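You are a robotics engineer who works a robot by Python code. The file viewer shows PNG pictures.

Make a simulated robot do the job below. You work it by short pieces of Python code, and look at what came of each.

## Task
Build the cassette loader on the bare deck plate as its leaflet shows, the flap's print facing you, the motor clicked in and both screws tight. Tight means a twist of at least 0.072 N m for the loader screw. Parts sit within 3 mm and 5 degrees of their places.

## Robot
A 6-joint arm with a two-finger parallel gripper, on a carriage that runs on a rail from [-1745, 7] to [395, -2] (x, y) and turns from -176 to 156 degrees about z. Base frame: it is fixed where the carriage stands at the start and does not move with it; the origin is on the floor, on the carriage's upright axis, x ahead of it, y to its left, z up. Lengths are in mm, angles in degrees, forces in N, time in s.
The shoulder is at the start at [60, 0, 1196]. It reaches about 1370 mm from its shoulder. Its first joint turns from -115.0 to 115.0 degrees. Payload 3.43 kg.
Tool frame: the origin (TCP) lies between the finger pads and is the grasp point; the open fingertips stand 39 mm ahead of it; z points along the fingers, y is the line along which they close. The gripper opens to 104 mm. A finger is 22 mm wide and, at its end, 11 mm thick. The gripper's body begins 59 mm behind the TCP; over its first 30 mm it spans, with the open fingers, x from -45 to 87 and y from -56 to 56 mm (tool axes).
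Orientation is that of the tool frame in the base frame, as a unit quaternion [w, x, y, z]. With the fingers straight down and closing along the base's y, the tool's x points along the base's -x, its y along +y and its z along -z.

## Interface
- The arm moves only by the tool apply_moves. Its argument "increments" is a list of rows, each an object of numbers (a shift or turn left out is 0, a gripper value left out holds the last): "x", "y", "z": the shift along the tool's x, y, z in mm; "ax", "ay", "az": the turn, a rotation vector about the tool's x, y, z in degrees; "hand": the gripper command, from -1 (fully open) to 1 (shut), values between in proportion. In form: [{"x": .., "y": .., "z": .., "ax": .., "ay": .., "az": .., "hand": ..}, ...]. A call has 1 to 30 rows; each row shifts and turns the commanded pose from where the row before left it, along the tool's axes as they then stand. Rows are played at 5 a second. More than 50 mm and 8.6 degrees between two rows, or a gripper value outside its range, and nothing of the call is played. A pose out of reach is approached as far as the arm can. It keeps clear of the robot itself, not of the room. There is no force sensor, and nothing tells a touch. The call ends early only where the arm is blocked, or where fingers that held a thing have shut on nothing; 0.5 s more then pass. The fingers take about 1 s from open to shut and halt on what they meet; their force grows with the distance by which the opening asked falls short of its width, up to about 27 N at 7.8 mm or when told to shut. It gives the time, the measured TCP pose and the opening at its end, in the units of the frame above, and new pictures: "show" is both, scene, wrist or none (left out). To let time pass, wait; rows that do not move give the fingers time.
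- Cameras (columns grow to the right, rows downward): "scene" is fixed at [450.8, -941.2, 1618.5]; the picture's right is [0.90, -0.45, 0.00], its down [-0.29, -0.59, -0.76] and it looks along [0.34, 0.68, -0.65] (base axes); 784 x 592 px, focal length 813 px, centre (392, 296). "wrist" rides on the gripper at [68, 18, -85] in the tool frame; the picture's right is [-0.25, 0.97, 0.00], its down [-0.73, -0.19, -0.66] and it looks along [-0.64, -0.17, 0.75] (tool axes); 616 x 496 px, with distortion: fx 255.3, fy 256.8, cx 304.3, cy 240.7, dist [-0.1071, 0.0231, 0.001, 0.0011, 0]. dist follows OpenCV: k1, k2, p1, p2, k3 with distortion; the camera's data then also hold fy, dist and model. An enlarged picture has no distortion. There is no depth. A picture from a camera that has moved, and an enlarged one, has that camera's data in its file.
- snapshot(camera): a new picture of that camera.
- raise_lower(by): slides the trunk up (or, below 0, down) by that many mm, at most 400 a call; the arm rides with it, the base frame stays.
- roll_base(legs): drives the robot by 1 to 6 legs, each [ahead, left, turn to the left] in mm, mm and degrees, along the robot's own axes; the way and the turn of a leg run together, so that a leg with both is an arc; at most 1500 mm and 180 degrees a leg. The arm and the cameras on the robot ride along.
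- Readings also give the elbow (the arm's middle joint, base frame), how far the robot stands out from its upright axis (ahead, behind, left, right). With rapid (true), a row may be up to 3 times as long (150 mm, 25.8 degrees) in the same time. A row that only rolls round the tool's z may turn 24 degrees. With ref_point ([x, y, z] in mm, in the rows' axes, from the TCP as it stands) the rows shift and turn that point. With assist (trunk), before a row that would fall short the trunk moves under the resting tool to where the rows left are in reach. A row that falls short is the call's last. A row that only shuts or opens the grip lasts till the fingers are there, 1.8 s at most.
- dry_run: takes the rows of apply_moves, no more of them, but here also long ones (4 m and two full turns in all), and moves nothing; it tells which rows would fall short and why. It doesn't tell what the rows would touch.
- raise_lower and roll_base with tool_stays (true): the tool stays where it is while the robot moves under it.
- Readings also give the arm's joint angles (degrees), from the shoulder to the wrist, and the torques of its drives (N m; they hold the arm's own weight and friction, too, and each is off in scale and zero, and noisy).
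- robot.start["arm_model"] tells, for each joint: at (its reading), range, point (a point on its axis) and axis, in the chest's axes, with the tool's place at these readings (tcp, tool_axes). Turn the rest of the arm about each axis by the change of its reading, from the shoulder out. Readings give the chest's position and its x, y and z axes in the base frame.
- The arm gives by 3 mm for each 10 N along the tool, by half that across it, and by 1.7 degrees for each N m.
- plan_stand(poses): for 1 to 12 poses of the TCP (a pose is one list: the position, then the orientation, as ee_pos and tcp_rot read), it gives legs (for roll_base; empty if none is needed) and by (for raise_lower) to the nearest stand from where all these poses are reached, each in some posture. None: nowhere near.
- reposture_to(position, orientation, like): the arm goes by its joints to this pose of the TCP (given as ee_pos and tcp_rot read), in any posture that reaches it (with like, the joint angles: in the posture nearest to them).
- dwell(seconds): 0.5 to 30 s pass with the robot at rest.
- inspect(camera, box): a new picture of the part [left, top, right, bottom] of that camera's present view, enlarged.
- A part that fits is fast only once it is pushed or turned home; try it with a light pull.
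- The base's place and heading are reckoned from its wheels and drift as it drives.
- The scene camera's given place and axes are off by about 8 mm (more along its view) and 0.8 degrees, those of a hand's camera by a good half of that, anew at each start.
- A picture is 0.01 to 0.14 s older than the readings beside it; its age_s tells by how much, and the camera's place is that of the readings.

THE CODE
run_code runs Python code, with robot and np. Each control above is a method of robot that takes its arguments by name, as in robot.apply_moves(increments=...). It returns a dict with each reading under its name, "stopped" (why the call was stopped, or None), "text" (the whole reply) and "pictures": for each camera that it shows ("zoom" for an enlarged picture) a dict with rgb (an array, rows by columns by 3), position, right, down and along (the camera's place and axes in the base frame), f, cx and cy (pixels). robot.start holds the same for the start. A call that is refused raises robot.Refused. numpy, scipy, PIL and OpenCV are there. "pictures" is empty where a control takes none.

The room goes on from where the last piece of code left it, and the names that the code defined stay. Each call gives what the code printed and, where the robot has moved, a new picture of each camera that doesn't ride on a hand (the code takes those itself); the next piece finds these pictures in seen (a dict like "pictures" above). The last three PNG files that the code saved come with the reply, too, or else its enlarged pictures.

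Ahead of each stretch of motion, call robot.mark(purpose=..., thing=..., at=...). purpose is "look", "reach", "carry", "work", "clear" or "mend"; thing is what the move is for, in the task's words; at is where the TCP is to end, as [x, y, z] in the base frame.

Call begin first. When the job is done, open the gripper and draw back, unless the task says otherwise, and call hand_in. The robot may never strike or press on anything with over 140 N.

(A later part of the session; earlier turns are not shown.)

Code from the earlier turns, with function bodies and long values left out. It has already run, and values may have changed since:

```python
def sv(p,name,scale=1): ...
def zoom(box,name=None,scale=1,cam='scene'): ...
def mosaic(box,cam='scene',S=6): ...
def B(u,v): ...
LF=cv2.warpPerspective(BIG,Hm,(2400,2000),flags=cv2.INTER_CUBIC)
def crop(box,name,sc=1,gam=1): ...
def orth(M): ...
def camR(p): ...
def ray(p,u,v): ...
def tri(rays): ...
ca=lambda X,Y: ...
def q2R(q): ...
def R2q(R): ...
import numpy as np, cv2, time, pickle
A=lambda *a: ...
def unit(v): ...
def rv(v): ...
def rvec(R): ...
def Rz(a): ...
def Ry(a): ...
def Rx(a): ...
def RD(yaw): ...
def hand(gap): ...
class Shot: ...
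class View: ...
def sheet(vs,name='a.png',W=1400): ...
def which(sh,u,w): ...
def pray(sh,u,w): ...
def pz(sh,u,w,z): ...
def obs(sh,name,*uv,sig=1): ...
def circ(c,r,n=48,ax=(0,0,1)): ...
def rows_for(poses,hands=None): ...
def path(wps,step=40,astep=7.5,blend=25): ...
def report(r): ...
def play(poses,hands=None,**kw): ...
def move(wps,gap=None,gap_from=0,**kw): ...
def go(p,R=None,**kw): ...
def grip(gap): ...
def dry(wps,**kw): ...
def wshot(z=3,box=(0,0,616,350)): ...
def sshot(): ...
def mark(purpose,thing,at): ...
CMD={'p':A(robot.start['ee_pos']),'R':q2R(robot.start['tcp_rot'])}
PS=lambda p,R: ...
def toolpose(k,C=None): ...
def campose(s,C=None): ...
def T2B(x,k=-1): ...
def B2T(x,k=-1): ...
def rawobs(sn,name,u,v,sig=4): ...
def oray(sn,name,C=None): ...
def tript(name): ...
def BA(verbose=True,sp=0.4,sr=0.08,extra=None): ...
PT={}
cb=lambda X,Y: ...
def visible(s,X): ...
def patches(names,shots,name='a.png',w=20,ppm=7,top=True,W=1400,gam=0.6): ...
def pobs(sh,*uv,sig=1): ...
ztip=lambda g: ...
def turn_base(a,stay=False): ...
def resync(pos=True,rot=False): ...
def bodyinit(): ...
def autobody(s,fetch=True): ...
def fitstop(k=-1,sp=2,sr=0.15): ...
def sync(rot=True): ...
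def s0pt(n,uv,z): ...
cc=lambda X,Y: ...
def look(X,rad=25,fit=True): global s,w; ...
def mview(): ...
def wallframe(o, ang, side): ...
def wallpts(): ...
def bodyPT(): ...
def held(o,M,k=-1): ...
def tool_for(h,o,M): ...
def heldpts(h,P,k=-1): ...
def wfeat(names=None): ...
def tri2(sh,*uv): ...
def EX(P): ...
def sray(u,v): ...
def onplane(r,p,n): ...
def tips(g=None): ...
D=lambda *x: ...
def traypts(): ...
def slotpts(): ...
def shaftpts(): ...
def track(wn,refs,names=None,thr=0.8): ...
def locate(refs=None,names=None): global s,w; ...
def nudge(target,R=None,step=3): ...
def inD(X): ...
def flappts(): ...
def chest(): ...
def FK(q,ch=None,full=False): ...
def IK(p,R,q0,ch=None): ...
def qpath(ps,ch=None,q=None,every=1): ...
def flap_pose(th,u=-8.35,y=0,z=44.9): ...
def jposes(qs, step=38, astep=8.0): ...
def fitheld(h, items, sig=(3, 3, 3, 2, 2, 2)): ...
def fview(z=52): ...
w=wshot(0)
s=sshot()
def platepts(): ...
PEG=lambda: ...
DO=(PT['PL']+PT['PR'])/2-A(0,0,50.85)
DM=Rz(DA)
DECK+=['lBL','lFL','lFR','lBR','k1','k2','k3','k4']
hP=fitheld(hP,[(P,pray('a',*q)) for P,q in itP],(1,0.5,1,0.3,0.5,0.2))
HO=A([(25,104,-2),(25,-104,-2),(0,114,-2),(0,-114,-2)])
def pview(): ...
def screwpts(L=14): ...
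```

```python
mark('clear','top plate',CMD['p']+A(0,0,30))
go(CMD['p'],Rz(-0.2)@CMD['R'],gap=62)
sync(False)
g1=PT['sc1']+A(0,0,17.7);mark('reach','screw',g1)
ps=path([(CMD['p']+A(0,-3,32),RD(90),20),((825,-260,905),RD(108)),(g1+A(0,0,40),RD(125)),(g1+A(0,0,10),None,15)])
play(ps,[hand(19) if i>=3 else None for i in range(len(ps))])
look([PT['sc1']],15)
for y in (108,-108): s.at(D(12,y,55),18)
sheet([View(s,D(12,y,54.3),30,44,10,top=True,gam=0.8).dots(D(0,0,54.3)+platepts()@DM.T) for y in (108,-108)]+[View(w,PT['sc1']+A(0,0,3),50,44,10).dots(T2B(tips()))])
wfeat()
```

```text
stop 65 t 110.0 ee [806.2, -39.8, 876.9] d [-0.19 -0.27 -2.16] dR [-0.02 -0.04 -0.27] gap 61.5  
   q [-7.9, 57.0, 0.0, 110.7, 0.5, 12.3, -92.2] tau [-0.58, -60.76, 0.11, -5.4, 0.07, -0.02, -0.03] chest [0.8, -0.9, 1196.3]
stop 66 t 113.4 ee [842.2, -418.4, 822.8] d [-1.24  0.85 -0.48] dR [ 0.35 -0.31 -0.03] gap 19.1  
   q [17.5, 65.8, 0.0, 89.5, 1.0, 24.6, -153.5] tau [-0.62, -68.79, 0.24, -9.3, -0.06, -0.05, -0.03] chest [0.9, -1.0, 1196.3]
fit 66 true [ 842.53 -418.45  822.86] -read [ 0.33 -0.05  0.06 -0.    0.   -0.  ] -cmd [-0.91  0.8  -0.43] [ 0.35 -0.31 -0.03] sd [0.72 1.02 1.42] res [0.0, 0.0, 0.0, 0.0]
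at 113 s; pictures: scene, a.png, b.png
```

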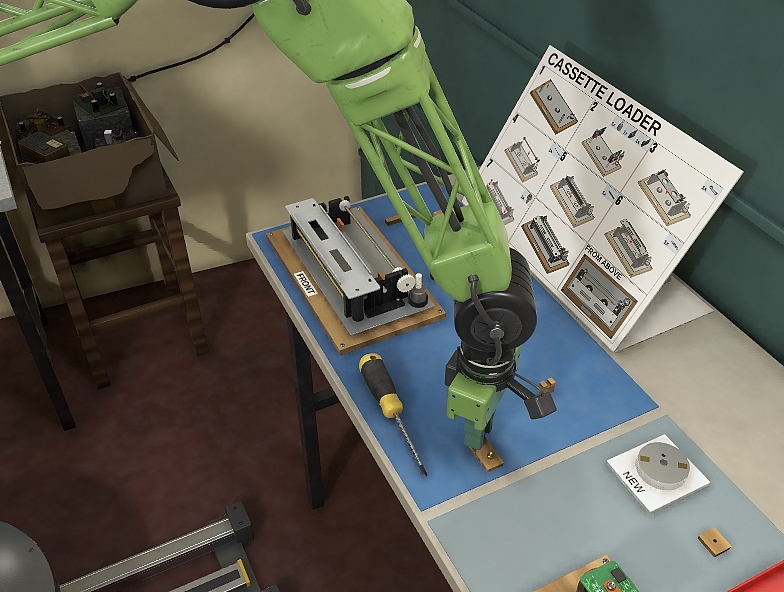

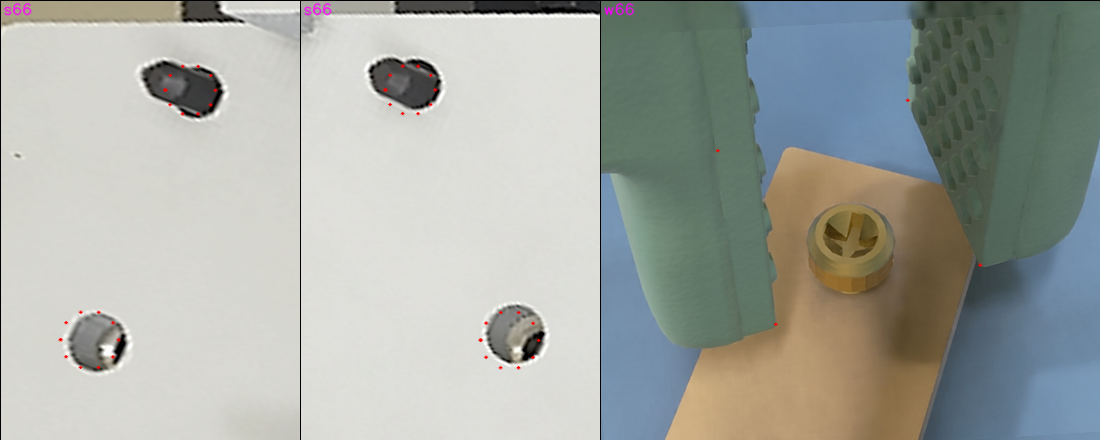

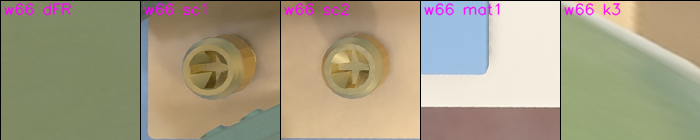

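```python
pobs('b',(208,70),(349,70),(488,74));fitstop();print(B2T(PT['sc1']))
sync(False);d=g1-CMD['p']
move([(CMD['p']+d*A(0.7,0.7,1),None,4)])
locate(['w66'],DECK);print(B2T(PT['sc1']))
sheet([View(w,PT['sc1']+A(0,0,1),40,30,10).dots(T2B(tips()))])
```

```text
fit 66 true [ 842.58 -418.47  822.61] -read [ 0.38 -0.07 -0.19 -0.1   0.    0.04] -cmd [-0.86  0.78 -0.68] [ 0.25 -0.31  0.01] sd [0.12 0.23 0.43] res [0.0, 0.0, 0.1, 0.1, 0.1, 0.1, 0.2]
[ 1.15 -0.07 27.02]
stop 67 t 114.5 ee [844.0, -417.6, 815.0] d [0.82 1.42 1.72] dR [ 0.35 -0.31 -0.18] gap 19.1  
   q [17.4, 66.5, 0.0, 89.0, 1.0, 24.4, -153.4] tau [-0.38, -66.93, 0.23, -9.55, -0.05, 0.04, -0.06] chest [0.8, -0.9, 1196.3]
{'sc2': 0.95, 'mat1': 0.98}
fit 67 true [ 844.56 -418.54  814.9 ] -read [ 0.56 -0.94 -0.1  -0.1  -0.05  0.08] -cmd [1.38 0.48 1.62] [ 0.26 -0.37 -0.1 ] sd [0.16 0.25 0.48] res [0.0, 0.0, 0.0, 0.0, 0.1, 0.3]
[-0.05  1.48 19.31]
at 115 s; pictures: scene, a.png
```

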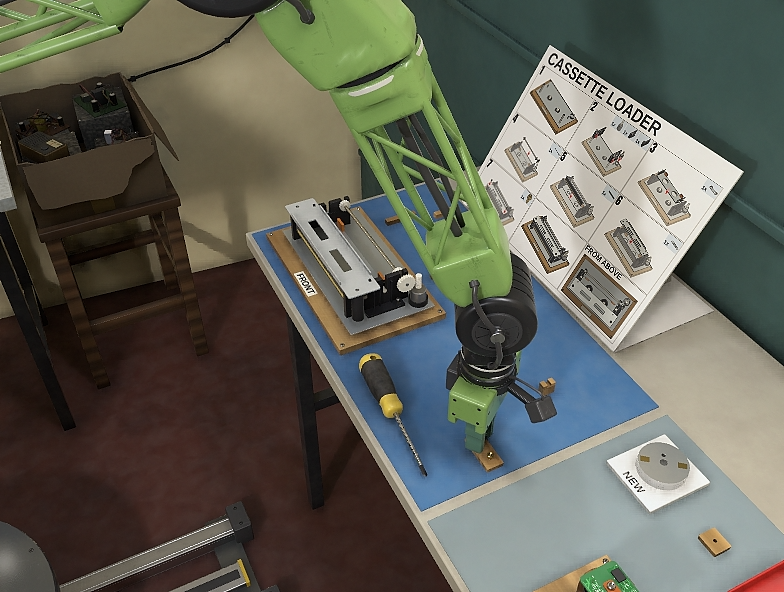

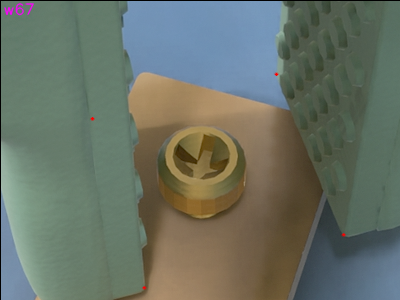

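```python
go(CMD['p']+CMD['R']@A(0,1.0,1.6),gap=15)
locate(['w66'],DECK);print(B2T(PT['sc1']))
sheet([View(w,PT['sc1']+A(0,0,1),40,30,10).dots(T2B(tips())).dots(PT['sc1']+screwpts()[:13])])
```

```text
stop 68 t 115.2 ee [843.0, -418.5, 813.1] d [0.64 1.09 1.42] dR [ 0.35 -0.31 -0.18] gap 15.1  
   q [17.5, 66.6, 0.0, 89.1, 1.0, 24.2, -153.5] tau [-0.78, -68.1, -0.04, -9.81, -0.02, 0.0, -0.02] chest [0.8, -0.9, 1196.3]
{'sc2': 0.96, 'mat1': 0.97}
fit 68 true [ 843.16 -418.93  812.87] -read [ 0.16 -0.43 -0.23 -0.08 -0.05  0.08] -cmd [0.8  0.66 1.19] [ 0.28 -0.37 -0.1 ] sd [0.16 0.25 0.47] res [0.0, 0.0, 0.0, 0.0, 0.1, 0.3]
[ 0.43  0.09 17.28]
at 115 s; pictures: scene, a.png
```

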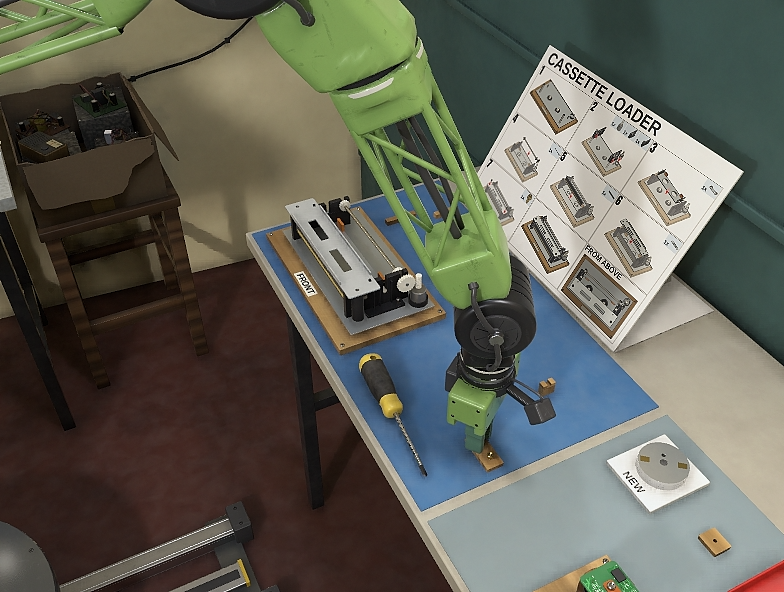

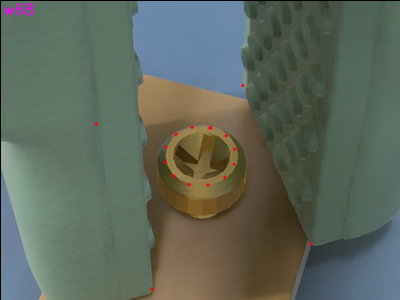

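```python
r=grip(0);assert 7<r['finger_gap']<10.5
DECK.remove('sc1');sync(False)
HR=D(0,-114,54.3);HL=D(0,114,54.3)
mark('carry','screw',HR+A(0,0,26))
move([(CMD['p']+A(0,0,12),None,6),(CMD['p']+A(-4,20,70),RD(128),30),(HR+A(0,-8,56),RD(152)),(HR+A(0,0,37),RD(153),10)])
look([HR+A(0,0,8)],15)
def sview(H,sx=0,sy=0,sz=17.3):
    vs=[View(x,H+A(0,0,7),34,34,13,gam=0.8) for x in (w,s)]
    for v in vs: v.dots(T2B(A(sx,sy,sz)-screwpts())).dots(T2B(circ((sx,sy,sz+14.3),1.5,8))).dots(circ(H,2.9,12),(0,160,0))
    sheet(vs)
sview(HR,0.4);wfeat()
```

```text
stop 69 t 116.0 ee [843.0, -418.6, 813.0] d [0.64 0.99 1.32] dR [ 0.35 -0.31 -0.18] gap 8.5  
   q [17.5, 66.6, 0.0, 89.1, 1.0, 24.2, -153.5] tau [-0.63, -67.34, 0.28, -9.06, 0.03, 0.04, -0.02] chest [0.8, -0.9, 1196.3]
stop 70 t 119.2 ee [796.9, -155.0, 894.4] d [-1.19 -3.    1.4 ] dR [ 0.2  -0.16 -0.29] gap 8.5  
   q [0.9, 55.8, 0.0, 110.4, 1.2, 13.7, -165.0] tau [-0.51, -60.94, 0.51, -6.82, 0.09, 0.06, -0.04] chest [0.8, -1.0, 1196.3]
fit 70 true [ 797.06 -154.57  894.69] -read [ 0.16  0.43  0.29  0.01  0.01 -0.01] -cmd [-1.03 -2.57  1.7 ] [ 0.21 -0.15 -0.3 ] sd [0.64 1.36 1.18] res [0.0, 0.0, 0.0, 0.1]
at 119 s; pictures: scene, a.png, b.png
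```

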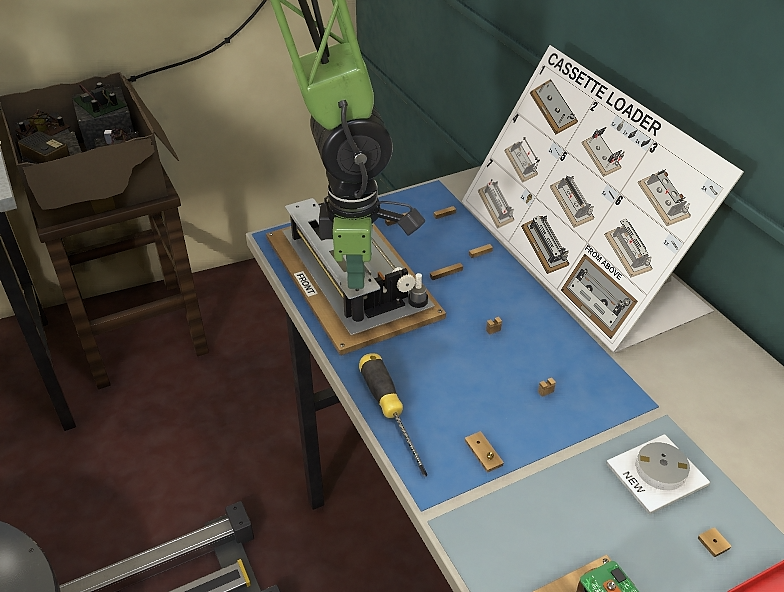

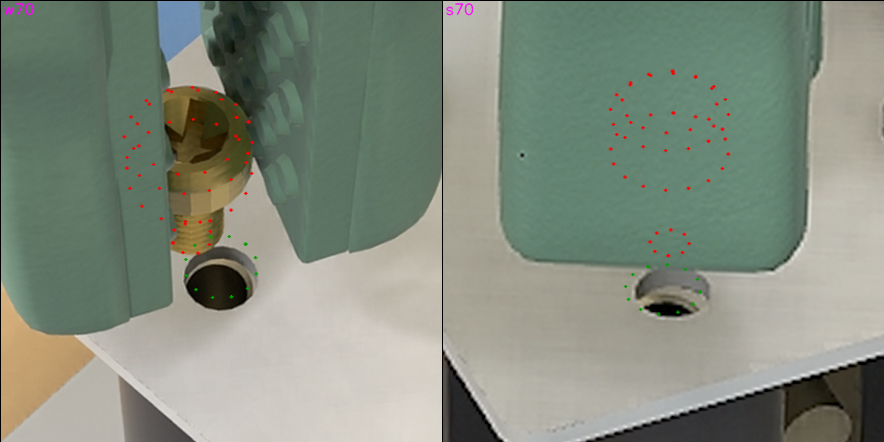

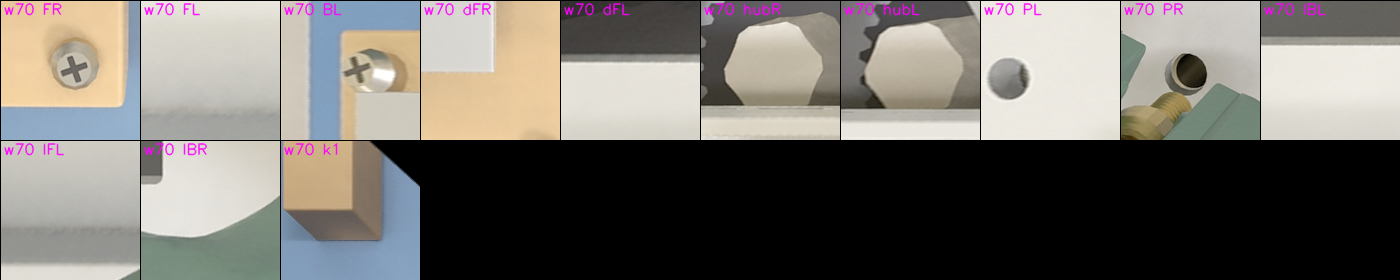

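```python
pobs('b',(74,70),(357,70),(493,71),(774,70),(914,70),(352,210));fitstop()
print('hole',inD(tri2('a',(221,278),(673,293))[0]),'post',inD(pz('a',219,290,PT['PR'][2])))
SC=A(0.4,0,31.6);print('tip',inD(T2B(SC)))
sync(False);d=D(0.2,-114.2,56)-T2B(SC)
move([(CMD['p']+d*A(0.8,0.8,1),None,3)])
locate(['w70'],DECK);print('tip',inD(T2B(SC)))
w.at(HR);s.at(HR);sview(HR,0.4)
```

```text
fit 70 true [ 797.11 -154.24  894.59] -read [ 0.21  0.76  0.19  0.1   0.03 -0.01] -cmd [-0.98 -2.23  1.6 ] [ 0.29 -0.13 -0.3 ] sd [0.08 0.15 0.16] res [0.0, 0.0, 0.0, 0.0, 0.1, 0.1, 0.1, 0.1, 0.0, 0.2]
hole [   0.68 -114.3    53.96] post [   0.1  -113.92   50.88]
tip [  -0.55 -116.26   61.3 ]
stop 71 t 120.3 ee [798.1, -151.8, 889.6] d [0.39 0.79 0.3 ] dR [ 0.2  -0.16 -0.29] gap 8.5  
   q [0.7, 56.3, 0.0, 110.2, 1.2, 13.4, -164.8] tau [-0.96, -59.9, -0.05, -5.94, 0.06, -0.02, -0.04] chest [0.7, -0.9, 1196.3]
{'FR': 1.0, 'BL': 0.99, 'dFR': 0.98, 'hubR': 0.95, 'hubL': 0.93, 'k1': 1.0}
fit 71 true [ 798.25 -151.79  889.7 ] -read [ 0.15  0.01  0.1   0.09  0.   -0.02] -cmd [0.54 0.8  0.41] [ 0.28 -0.16 -0.32] sd [0.09 0.18 0.19] res [0.0, 0.0, 0.0, 0.0, 0.1, 0.2, 0.0, 0.1, 0.1, 0.2]
tip [   0.6  -113.82   56.41]
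at 120 s; pictures: scene, a.png
```

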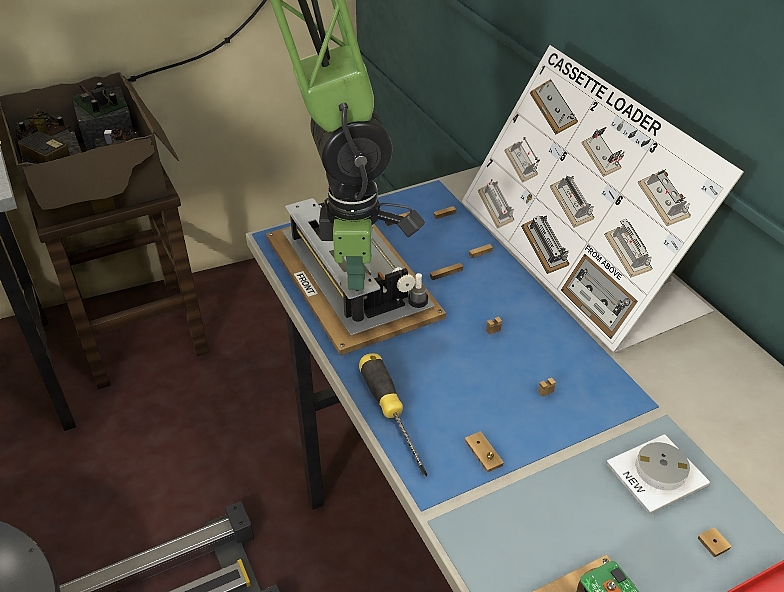

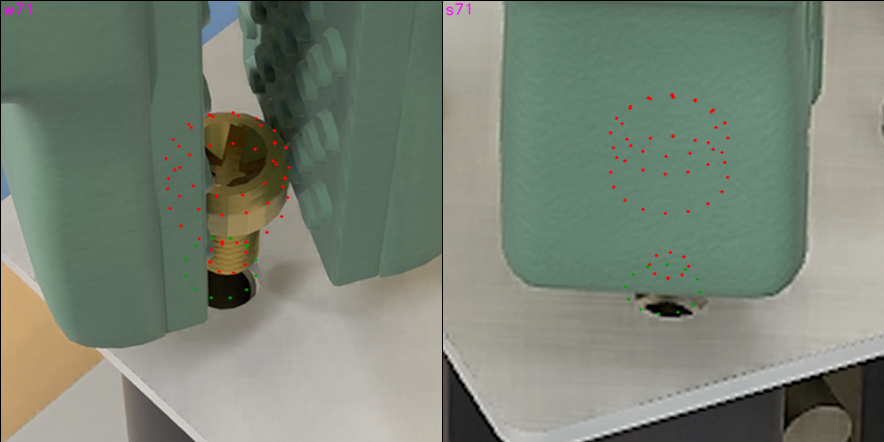

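```python
move([(CMD['p']+A(-0.3,-0.2,-7.6),None,1.6)])
locate(['w70'],DECK);print('tip',inD(T2B(SC)))
w.at(HR);s.at(HR);sview(HR,0.4)
```

```text
stop 72 t 121.7 ee [798.8, -152.3, 881.2] d [ 1.39  0.49 -0.5 ] dR [ 0.22 -0.05 -0.29] gap 8.5  
   q [0.8, 56.9, 0.0, 110.0, 1.4, 13.1, -165.0] tau [-0.96, -59.9, 0.35, -6.19, 0.09, 0.11, -0.1] chest [0.7, -0.9, 1196.3]
{'FR': 0.99, 'BL': 0.98, 'dFR': 0.97, 'hubR': 0.91, 'hubL': 0.86, 'k1': 0.99}
fit 72 true [ 798.42 -152.5   882.35] -read [-0.38 -0.2   1.15  0.12 -0.01 -0.02] -cmd [1.01 0.29 0.65] [ 0.34 -0.06 -0.32] sd [0.09 0.17 0.18] res [0.0, 0.0, 0.0, 0.0, 0.2, 0.2, 0.0, 0.1, 0.1, 0.1]
tip [   0.72 -114.49   49.05]
at 122 s; pictures: scene, a.png
```

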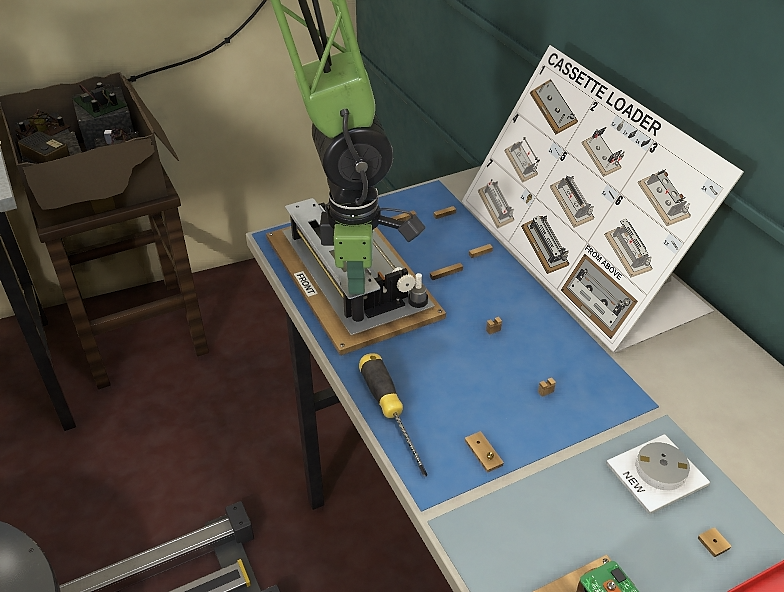

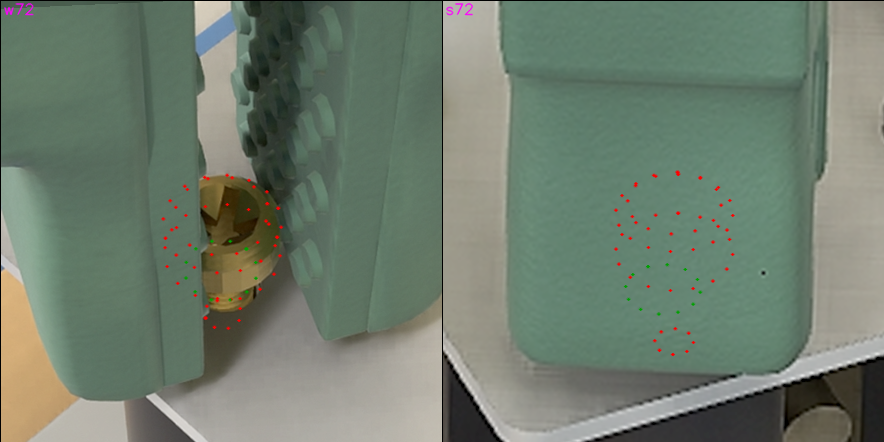

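```python
move([(CMD['p']+A(-0.25,0.1,-3.0),None,1.0)])
locate(['w70'],DECK);print('tip',inD(T2B(SC)))
w.at(HR);s.at(HR);sview(HR,0.4)
```

```text
stop 73 t 122.9 ee [798.6, -151.6, 879.3] d [1.44 1.09 0.6 ] dR [ 0.2  -0.16 -0.29] gap 8.5  
   q [0.8, 57.0, 0.0, 110.1, 1.2, 12.8, -164.8] tau [-0.64, -54.68, -0.04, -5.44, 0.0, -0.24, 0.03] chest [0.4, -0.9, 1196.4]
{'FR': 0.99, 'BL': 0.97, 'dFR': 0.98, 'hubR': 0.92, 'hubL': 0.88, 'k1': 0.98}
fit 73 true [ 797.96 -152.17  880.37] -read [-0.64 -0.57  1.07  0.06 -0.04 -0.01] -cmd [0.8  0.52 1.68] [ 0.25 -0.2  -0.31] sd [0.09 0.17 0.18] res [0.0, 0.0, 0.0, 0.0, 0.1, 0.2, 0.1, 0.1, 0.1, 0.1]
tip [   0.34 -114.21   47.08]
at 123 s; pictures: scene, a.png
```

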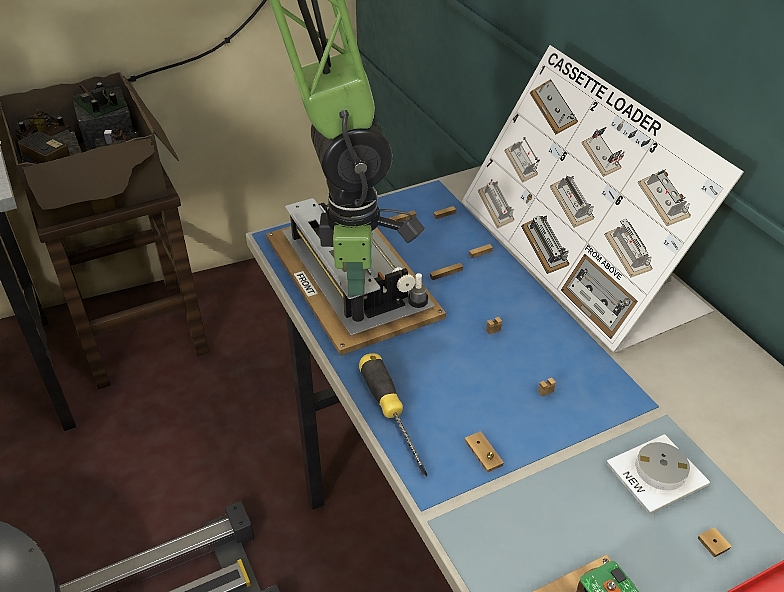

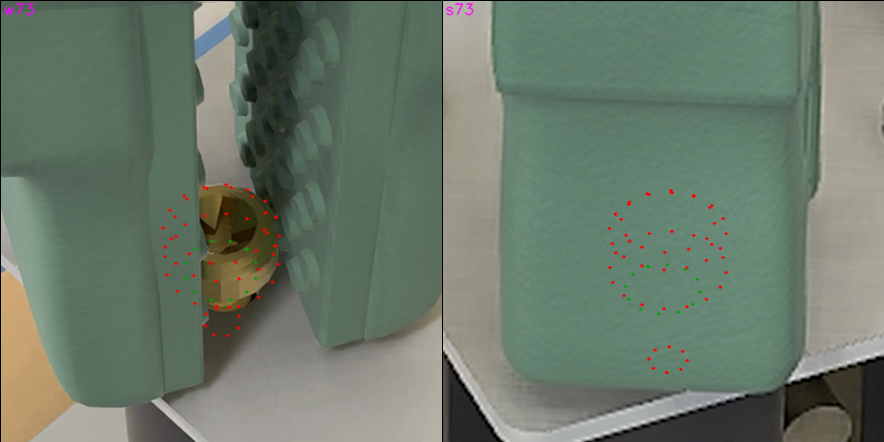

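```python
def roll(a,gap=None,step=23.5):
    n=int(np.ceil(abs(a)/step+(1 if abs(a)>2*step else 0)));wt=np.ones(n)
    if n>=3: wt[[0,-1]]=0.5
    an=wt/wt.sum()*a;rows=[{'az':round(float(x),4)} for x in an]
    if gap is not None: rows=[{'hand':hand(gap)}]+rows
    r=robot.apply_moves(increments=rows);CMD['R']=CMD['R']@Rz(a);report(r)
    if r['stopped']: raise RuntimeError(r['text'])
    return r
mark('work','screw',CMD['p'])
roll(330)
look([HR],5);print('tip',inD(T2B(SC)))
sview(HR,0.4);wfeat()
```

```text
stop 74 t 127.2 ee [797.7, -153.4, 879.6] d [ 0.54 -0.71  0.9 ] dR [0.23 0.01 0.09] gap 9.2  
   q [0.7, 57.1, 0.0, 110.0, 0.5, 12.9, 165.5] tau [-3.85, -58.24, -0.46, -6.54, 0.27, -0.34, -0.3] chest [0.5, -0.9, 1196.3]
fit 74 true [ 797.85 -152.67  880.11] -read [ 0.15  0.73  0.51 -0.01 -0.02  0.03] -cmd [0.69 0.02 1.42] [ 0.22 -0.02  0.12] sd [0.69 1.36 1.21] res [0.1, 0.0, 0.1, 0.1]
tip [   0.17 -114.52   46.82]
at 127 s; pictures: scene, a.png, b.png
```

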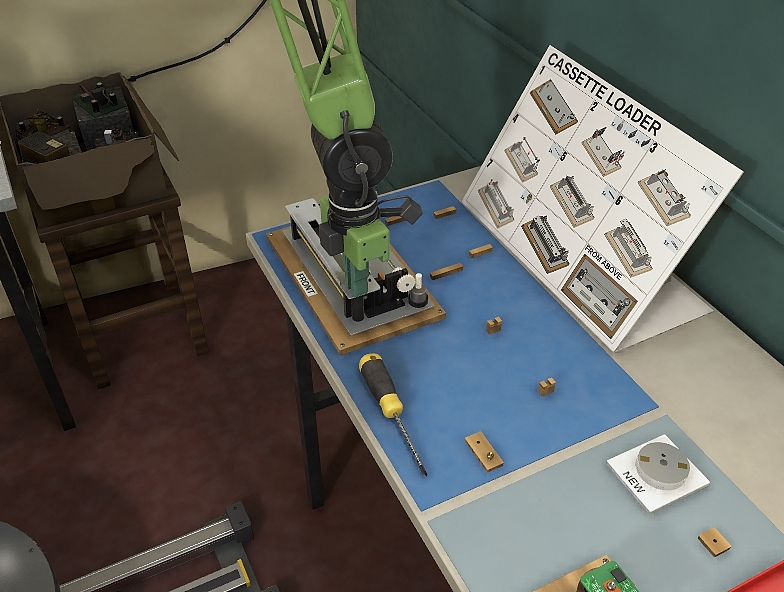

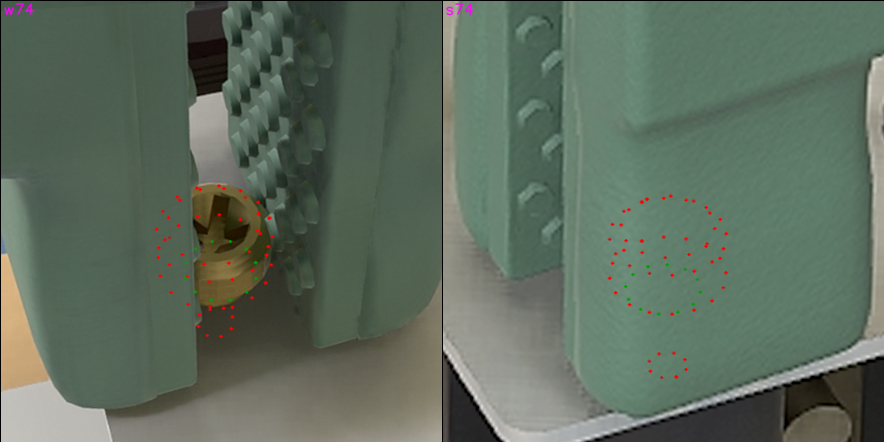

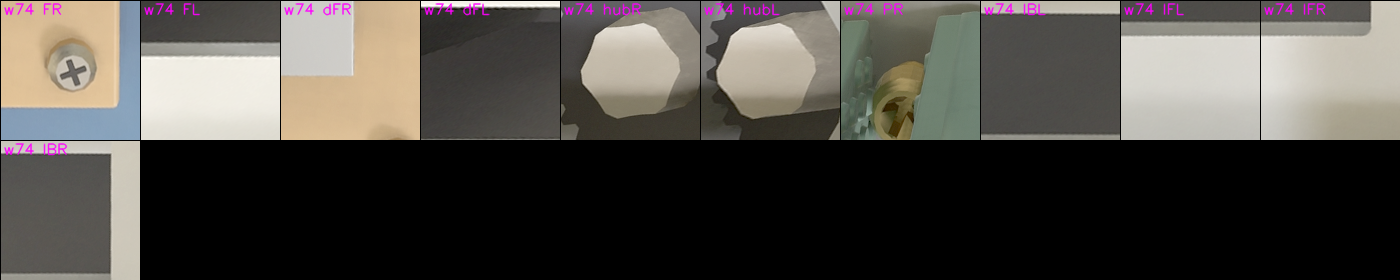

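```python
pobs('b',(73,73),(353,75),(631,70),(766,71));fitstop();print('tip',inD(T2B(SC)))
vs=[]
for k in (72,73,74):
    X=T2B((0.4,0,17.3),k);print(inD(X));vs.append(View('w%d'%k,(*HR[:2],X[2]),16,16,28,top=True,gam=0.6).dots(circ((*HR[:2],X[2]),3.6,16)))
sheet(vs)
print([robot.dwell(seconds=0.5)['joint torques'][-1] for i in range(3)])
```

```text
fit 74 true [ 798.01 -152.15  879.5 ] -read [ 0.31  1.25 -0.1  -0.07  0.01  0.11] -cmd [0.85 0.54 0.8 ] [0.15 0.02 0.2 ] sd [0.09 0.17 0.21] res [0.1, 0.0, 0.0, 0.0, 0.1, 0.2, 0.2, 0.1]
tip [   0.31 -114.04   46.2 ]
[   0.71 -114.58   63.35]
[   0.29 -114.27   61.38]
[   0.31 -114.08   60.5 ]
[-0.09, -0.08, -0.03]
at 129 s; pictures: scene, a.png
```

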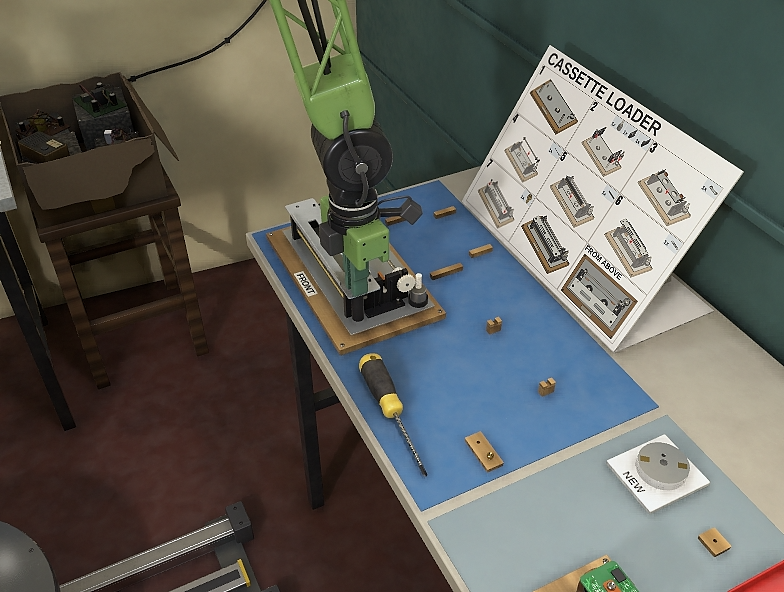

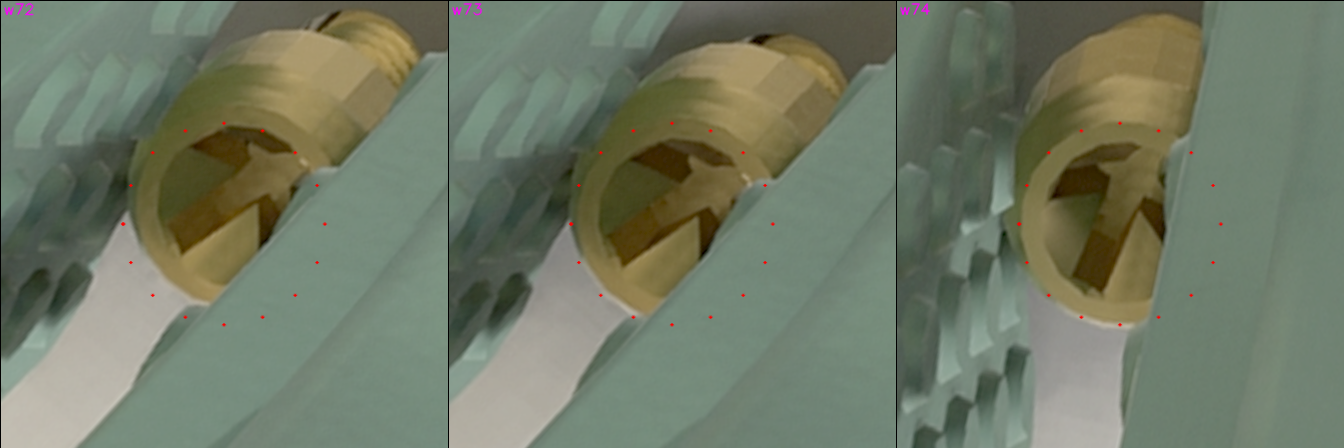

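```python
roll(-330,gap=13.5)
locate(['w70'],DECK);print('post in tool',B2T(D(0,-114,60.5)),'tips z',inD(T2B(tips()))[:,2])
w.at(HR);wa=w
r=grip(0)
roll(330)
locate(['w74'],DECK);print('post in tool',B2T(D(0,-114,60.5)),'tips z',inD(T2B(tips()))[:,2])
w.at(HR)
def hview(shots,H,z,name='a.png'): sheet([View(x,(*H[:2],DO[2]+z),14,14,24,top=True,gam=0.6).dots(circ((*H[:2],DO[2]+z),3.6,16)) for x in shots],name)
hview(['w74',wa,w],HR,60.5)
```

```text
stop 75 t 133.4 ee [797.4, -153.6, 879.4] d [ 0.24 -0.91  0.7 ] dR [0.05 0.22 0.04] gap 14.0  
   q [0.7, 57.1, 0.0, 109.9, 0.4, 13.2, -164.3] tau [-2.08, -56.94, 0.25, -6.38, 0.24, -0.6, -0.01] chest [0.4, -0.9, 1196.3]
{'FR': 0.99, 'BL': 0.96, 'dFR': 0.97, 'hubR': 0.9, 'k1': 0.95}
fit 75 true [ 797.7  -152.54  879.35] -read [ 0.3   1.06 -0.05  0.11 -0.02 -0.07] -cmd [0.54 0.16 0.66] [ 0.17  0.2  -0.03] sd [0.1  0.17 0.19] res [0.0, 0.0, 0.0, 0.0, 0.1, 0.2, 0.0, 0.2, 0.2]
post in tool [ 0.18 -0.63 17.16] tips z [55.04 55.06 55.14 55.15]
stop 76 t 134.3 ee [798.5, -153.0, 877.9] d [ 1.34 -0.31 -0.8 ] dR [ 0.56 -0.13  0.18] gap 9.4  
   q [0.9, 57.2, 0.0, 109.9, 2.4, 13.0, -166.5] tau [0.18, -57.55, 0.08, -6.08, 0.05, 0.2, 0.03] chest [0.7, -0.9, 1196.3]
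stop 77 t 138.8 ee [798.5, -152.9, 877.8] d [ 1.34 -0.21 -0.9 ] dR [ 0.12 -0.11 -0.25] gap 9.4  
   q [0.8, 57.2, 0.0, 110.1, 0.8, 12.7, 165.6] tau [-0.19, -60.3, 0.2, -6.69, 0.39, -0.15, -0.31] chest [0.8, -0.9, 1196.3]
{'FR': 0.98, 'dFR': 0.96, 'hubR': 0.98, 'hubL': 0.99}
fit 77 true [ 798.02 -152.17  878.14] -read [-0.48  0.73  0.34  0.07  0.   -0.02] -cmd [ 0.86  0.52 -0.56] [ 0.18 -0.11 -0.27] sd [0.1  0.19 0.24] res [0.0, 0.0, 0.0, 0.0, 0.2, 0.2, 0.2, 0.2]
post in tool [ 0.05 -0.11 15.94] tips z [54.73 54.76 54.68 54.72]
at 139 s; pictures: scene, a.png
```

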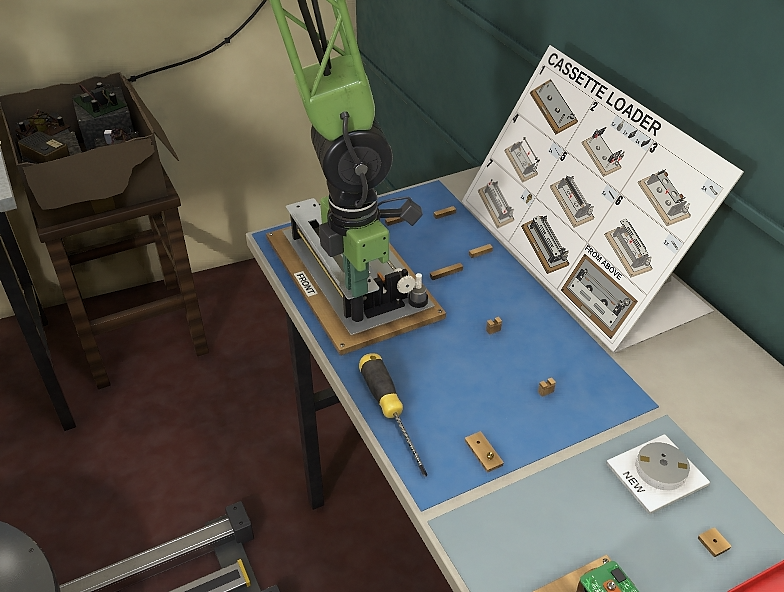

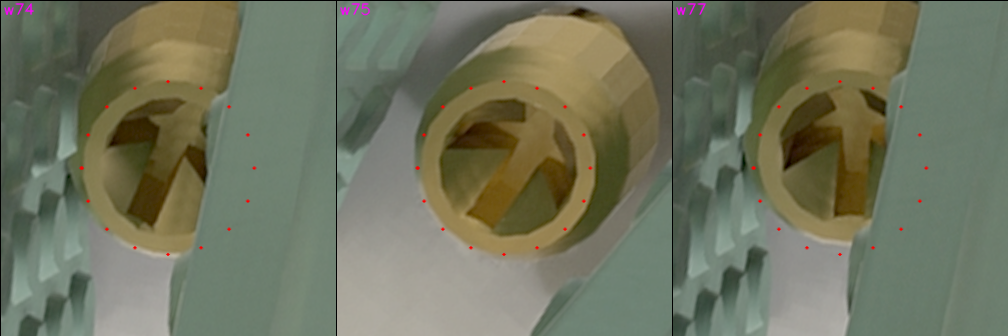

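```python
def stroke(dz=0,a=330,back=330,dxy=(0,0),gap=13.5):
    d=CMD['R'].T@A(*dxy,dz)
    def rr(a):
        n=int(np.ceil(abs(a)/23.5+1));wt=np.ones(n);wt[[0,-1]]=0.5;return [{'az':round(float(x),4)} for x in wt/wt.sum()*a]
    rows=([{'x':float(d[0]),'y':float(d[1]),'z':float(d[2]),'hand':hand(gap)}] if np.abs(d).max()>0 else [])+[{'hand':hand(gap)}]+rr(-back)
    r=robot.apply_moves(increments=rows);CMD['p']=CMD['p']+A(*dxy,dz);CMD['R']=CMD['R']@Rz(-back);report(r)
    if r['stopped']: raise RuntimeError(r['text'])
    r=robot.apply_moves(increments=[{'hand':1.0}]+rr(a));CMD['R']=CMD['R']@Rz(a);report(r)
    if r['stopped']: raise RuntimeError(r['text'])
def taus(n=4):
    T=A([robot.dwell(seconds=0.5)['joint torques'] for i in range(n)]);print('tau7',T[:,-1],'mean',T.mean(0));return T
stroke(1.3)
locate(['w74'],DECK);print('post in tool',B2T(D(0,-114,60.5)),'tips z',inD(T2B(tips()))[:,2])
w.at(HR);hview(['w74','w77',w],HR,60.5)
```

```text
stop 78 t 143.4 ee [796.8, -152.3, 879.6] d [-0.36  0.39 -0.4 ] dR [0.5  0.12 0.29] gap 12.7  
   q [0.8, 57.1, 0.0, 110.0, 2.2, 13.1, -166.3] tau [-0.89, -60.19, 0.05, -6.49, 0.1, -0.04, 0.27] chest [0.7, -1.0, 1196.3]
stop 79 t 148.3 ee [797.4, -152.3, 877.4] d [ 0.24  0.39 -2.6 ] dR [ 0.11  0.   -0.36] gap 9.2  
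   q [0.7, 57.2, 0.0, 110.0, 0.3, 12.9, 166.1] tau [-3.19, -62.21, -0.07, -8.91, 0.85, -1.1, -0.41] chest [0.6, -0.9, 1196.3]
{'FR': 0.98, 'dFR': 0.98, 'hubR': 0.99, 'hubL': 0.99}
fit 79 true [ 797.37 -152.13  878.3 ] -read [-0.03  0.17  0.9   0.03  0.01  0.01] -cmd [ 0.21  0.56 -1.69] [ 0.14  0.02 -0.36] sd [0.1  0.19 0.24] res [0.0, 0.0, 0.0, 0.0, 0.1, 0.2, 0.1, 0.1]
post in tool [ 0.73 -0.06 16.11] tips z [54.91 54.93 54.91 54.94]
at 148 s; pictures: scene, a.png
```

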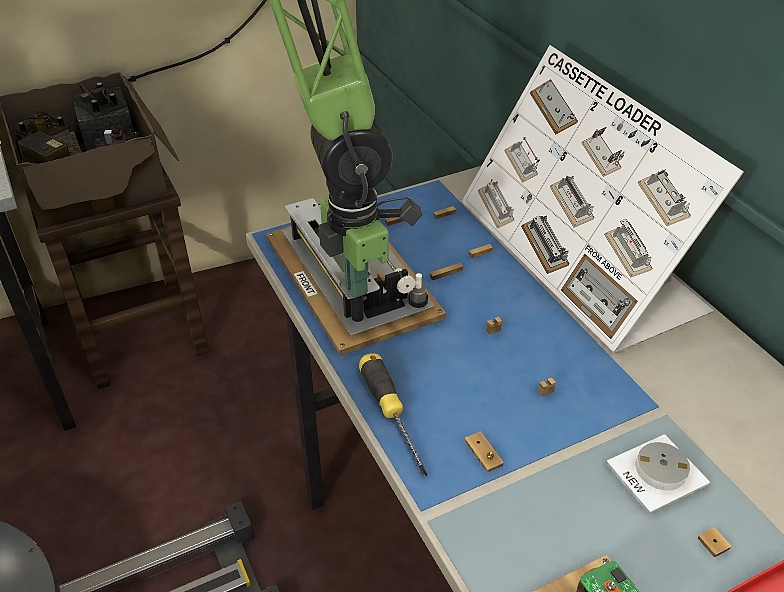

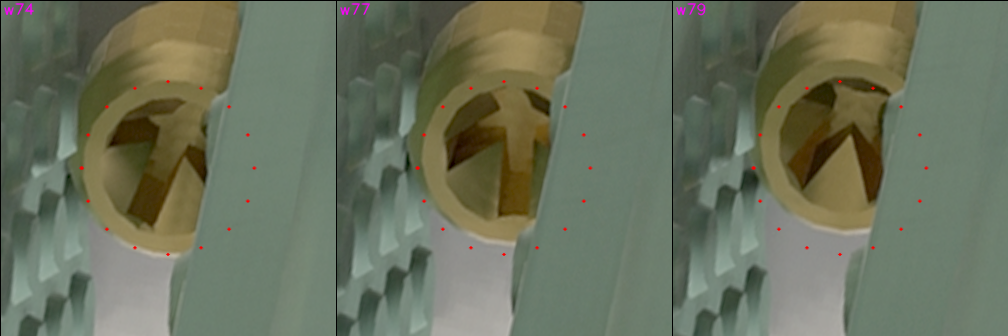

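```python
stroke(0.2,a=300,dxy=(0,-0.2))
locate(['w74'],DECK);print('post in tool',B2T(D(0,-114,60.5)),'tips z',inD(T2B(tips()))[:,2])
w.at(HR);hview(['w77','w79',w],HR,59)
```

```text
stop 80 t 153.2 ee [798.3, -151.9, 879.7] d [ 1.14  0.99 -0.5 ] dR [0.05 0.22 0.18] gap 13.9  
   q [0.7, 57.0, 0.0, 110.0, 0.2, 13.2, -164.1] tau [-0.72, -61.04, 0.38, -5.99, 0.13, -0.03, 0.3] chest [0.9, -1.0, 1196.3]
stop 81 t 157.5 ee [798.4, -152.1, 879.3] d [ 1.24  0.79 -0.9 ] dR [ 0.36 -0.01 -0.37] gap 8.8  
   q [0.8, 57.1, 0.0, 110.0, 1.5, 12.9, 134.8] tau [-2.74, -61.04, -0.35, -7.79, 0.32, -0.27, -0.44] chest [0.7, -1.0, 1196.3]
{'hubR': 0.97, 'hubL': 0.95}
fit 81 true [ 797.66 -152.46  879.5 ] -read [-0.74 -0.36  0.2   0.04  0.08  0.14] -cmd [ 0.5   0.43 -0.7 ] [ 0.4   0.07 -0.23] sd [0.15 0.37 0.4 ] res [0.0, 0.1, 0.0, 0.0, 0.2, 0.1]
post in tool [ 0.56 -0.04 17.3 ] tips z [56.19 56.26 56.13 56.2 ]
at 157 s; pictures: scene, a.png
```

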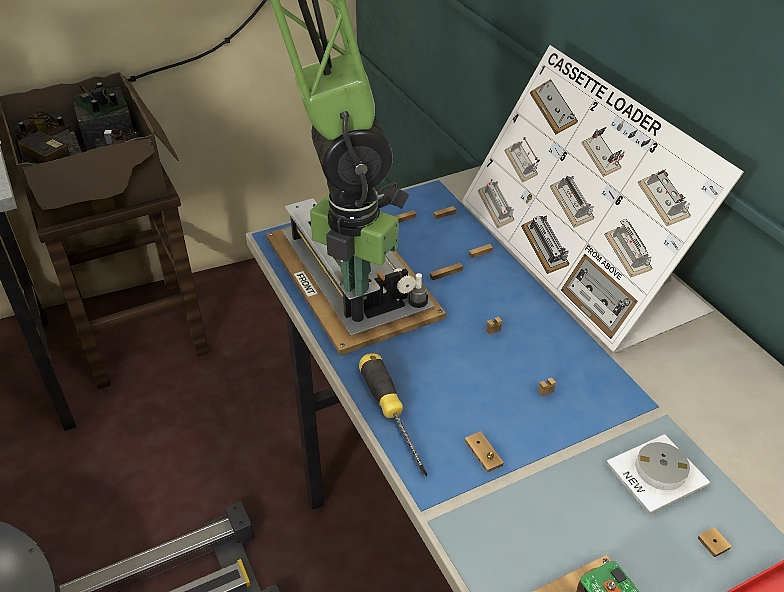

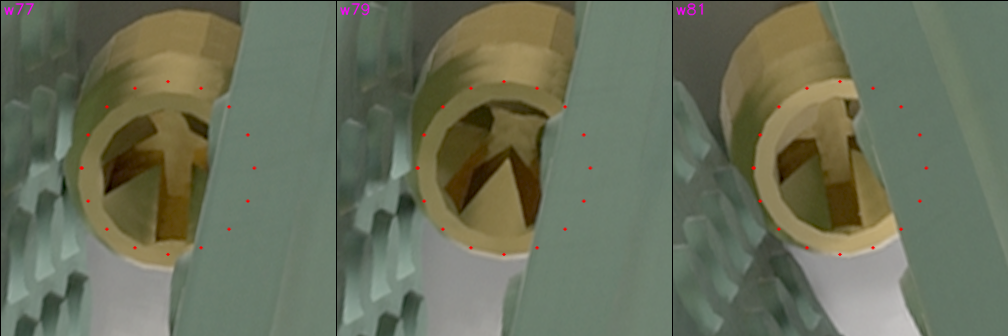

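```python
def slowroll(an):
    r=robot.apply_moves(increments=[{'az':float(x)} for x in an]);CMD['R']=CMD['R']@Rz(sum(an));report(r)
    if r['stopped']: raise RuntimeError(r['text'])
slowroll([3,6,6,4,2,0.7,0.3]);taus(3)
locate(['w81'],DECK)
w.at(HR);hview(['w81',w],HR,59)
```

```text
stop 82 t 159.0 ee [798.3, -152.0, 879.2] d [ 1.14  0.89 -1.  ] dR [ 0.25 -0.21 -0.22] gap 8.8  
   q [0.8, 57.1, 0.0, 110.1, 1.4, 12.7, 156.7] tau [-0.42, -60.75, 0.79, -5.94, 0.11, 0.09, -0.17] chest [0.8, -0.9, 1196.3]
tau7 [-0.14 -0.08  0.07] mean [ -0.7  -60.65   0.43  -6.05   0.06   0.06  -0.05]
{'hubR': 0.97, 'hubL': 0.96}
fit 82 true [ 797.75 -152.31  879.34] -read [-0.55 -0.31  0.14  0.06  0.06  0.05] -cmd [ 0.59  0.58 -0.85] [ 0.31 -0.14 -0.17] sd [0.15 0.45 0.45] res [0.0, 0.0, 0.0, 0.0, 0.2, 0.1]
at 161 s; pictures: scene, a.png
```

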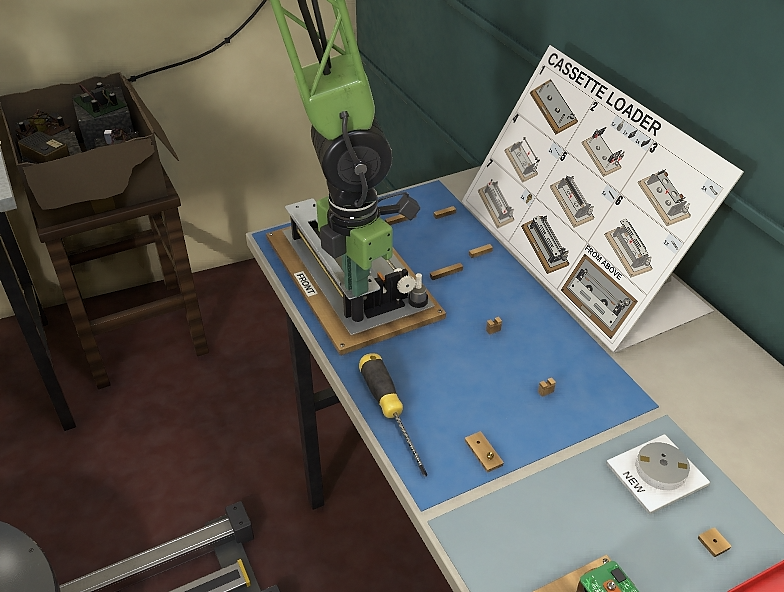

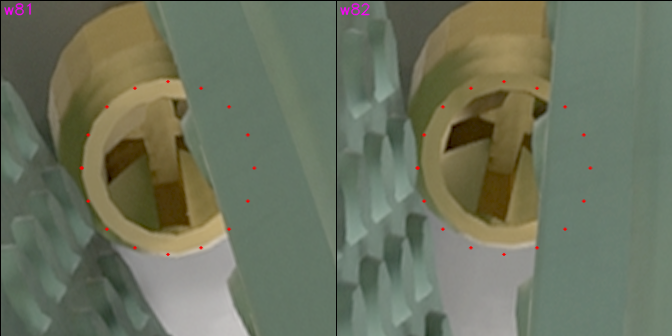

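```python
stroke(-0.5,a=290,back=322)
locate(['w81','w74'],DECK);print('post in tool',B2T(D(0,-114,60.5)),'tips z',inD(T2B(tips()))[:,2])
w.at(HR);s.at(HR);wa=w;sa=s
slowroll([3,6,6,4,2,0.7,0.3]);taus(3)
locate(['w81','w74'],DECK);w.at(HR)
hview(['w82',wa,w],HR,58.5)
sheet([View(sa,HR+A(0,0,3),30,24,16,gam=0.7).dots(D(0,-114,58.5)+screwpts())],'b.png')
```

```text
stop 83 t 165.4 ee [798.2, -152.1, 878.8] d [ 1.04  0.79 -0.9 ] dR [0.08 0.33 0.18] gap 13.5  
   q [0.7, 57.1, 0.0, 109.9, 0.4, 13.1, -164.5] tau [-0.11, -58.74, 0.12, -6.01, 0.16, -0.2, 0.11] chest [0.7, -0.8, 1196.3]
stop 84 t 169.7 ee [798.6, -151.8, 878.6] d [ 1.44  1.09 -1.1 ] dR [ 0.17  0.19 -0.18] gap 8.9  
   q [0.7, 57.1, 0.0, 109.9, 0.5, 13.0, 125.9] tau [-2.54, -60.96, 0.18, -6.51, 0.34, -0.06, -0.15] chest [0.8, -1.1, 1196.4]
{'hubR': 0.99}
fit 84 true [ 798.34 -151.66  878.73] -read [-0.26  0.14  0.13 -0.03 -0.01 -0.01] -cmd [ 1.18  1.24 -0.97] [ 0.14  0.18 -0.19] sd [0.17 0.34 0.44] res [0.0, 0.0, 0.0, 0.0, 0.0]
post in tool [-0.41  0.15 16.53] tips z [55.38 55.42 55.39 55.43]
stop 85 t 171.2 ee [797.9, -151.3, 878.6] d [ 0.74  1.59 -1.1 ] dR [ 0.06 -0.34 -0.02] gap 8.9  
   q [0.7, 57.1, 0.0, 110.1, 0.4, 12.5, 147.8] tau [-0.56, -58.28, -0.1, -3.79, 0.15, 0.8, -0.12] chest [0.8, -0.9, 1196.4]
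tau7 [-0.02 -0.01  0.03] mean [ -1.06 -58.37   0.12  -3.61   0.18   0.6    0.  ]
{'hubR': 0.98, 'hubL': 0.96, 'FR': 0.96, 'dFR': 0.81}
fit 85 true [ 798.48 -151.88  878.8 ] -read [ 0.58 -0.58  0.2  -0.02  0.01 -0.11] -cmd [ 1.32  1.01 -0.9 ] [ 0.04 -0.33 -0.13] sd [0.1  0.19 0.24] res [0.0, 0.0, 0.0, 0.0, 0.1, 0.2, 0.2, 0.1]
at 173 s; pictures: scene, a.png, b.png
```

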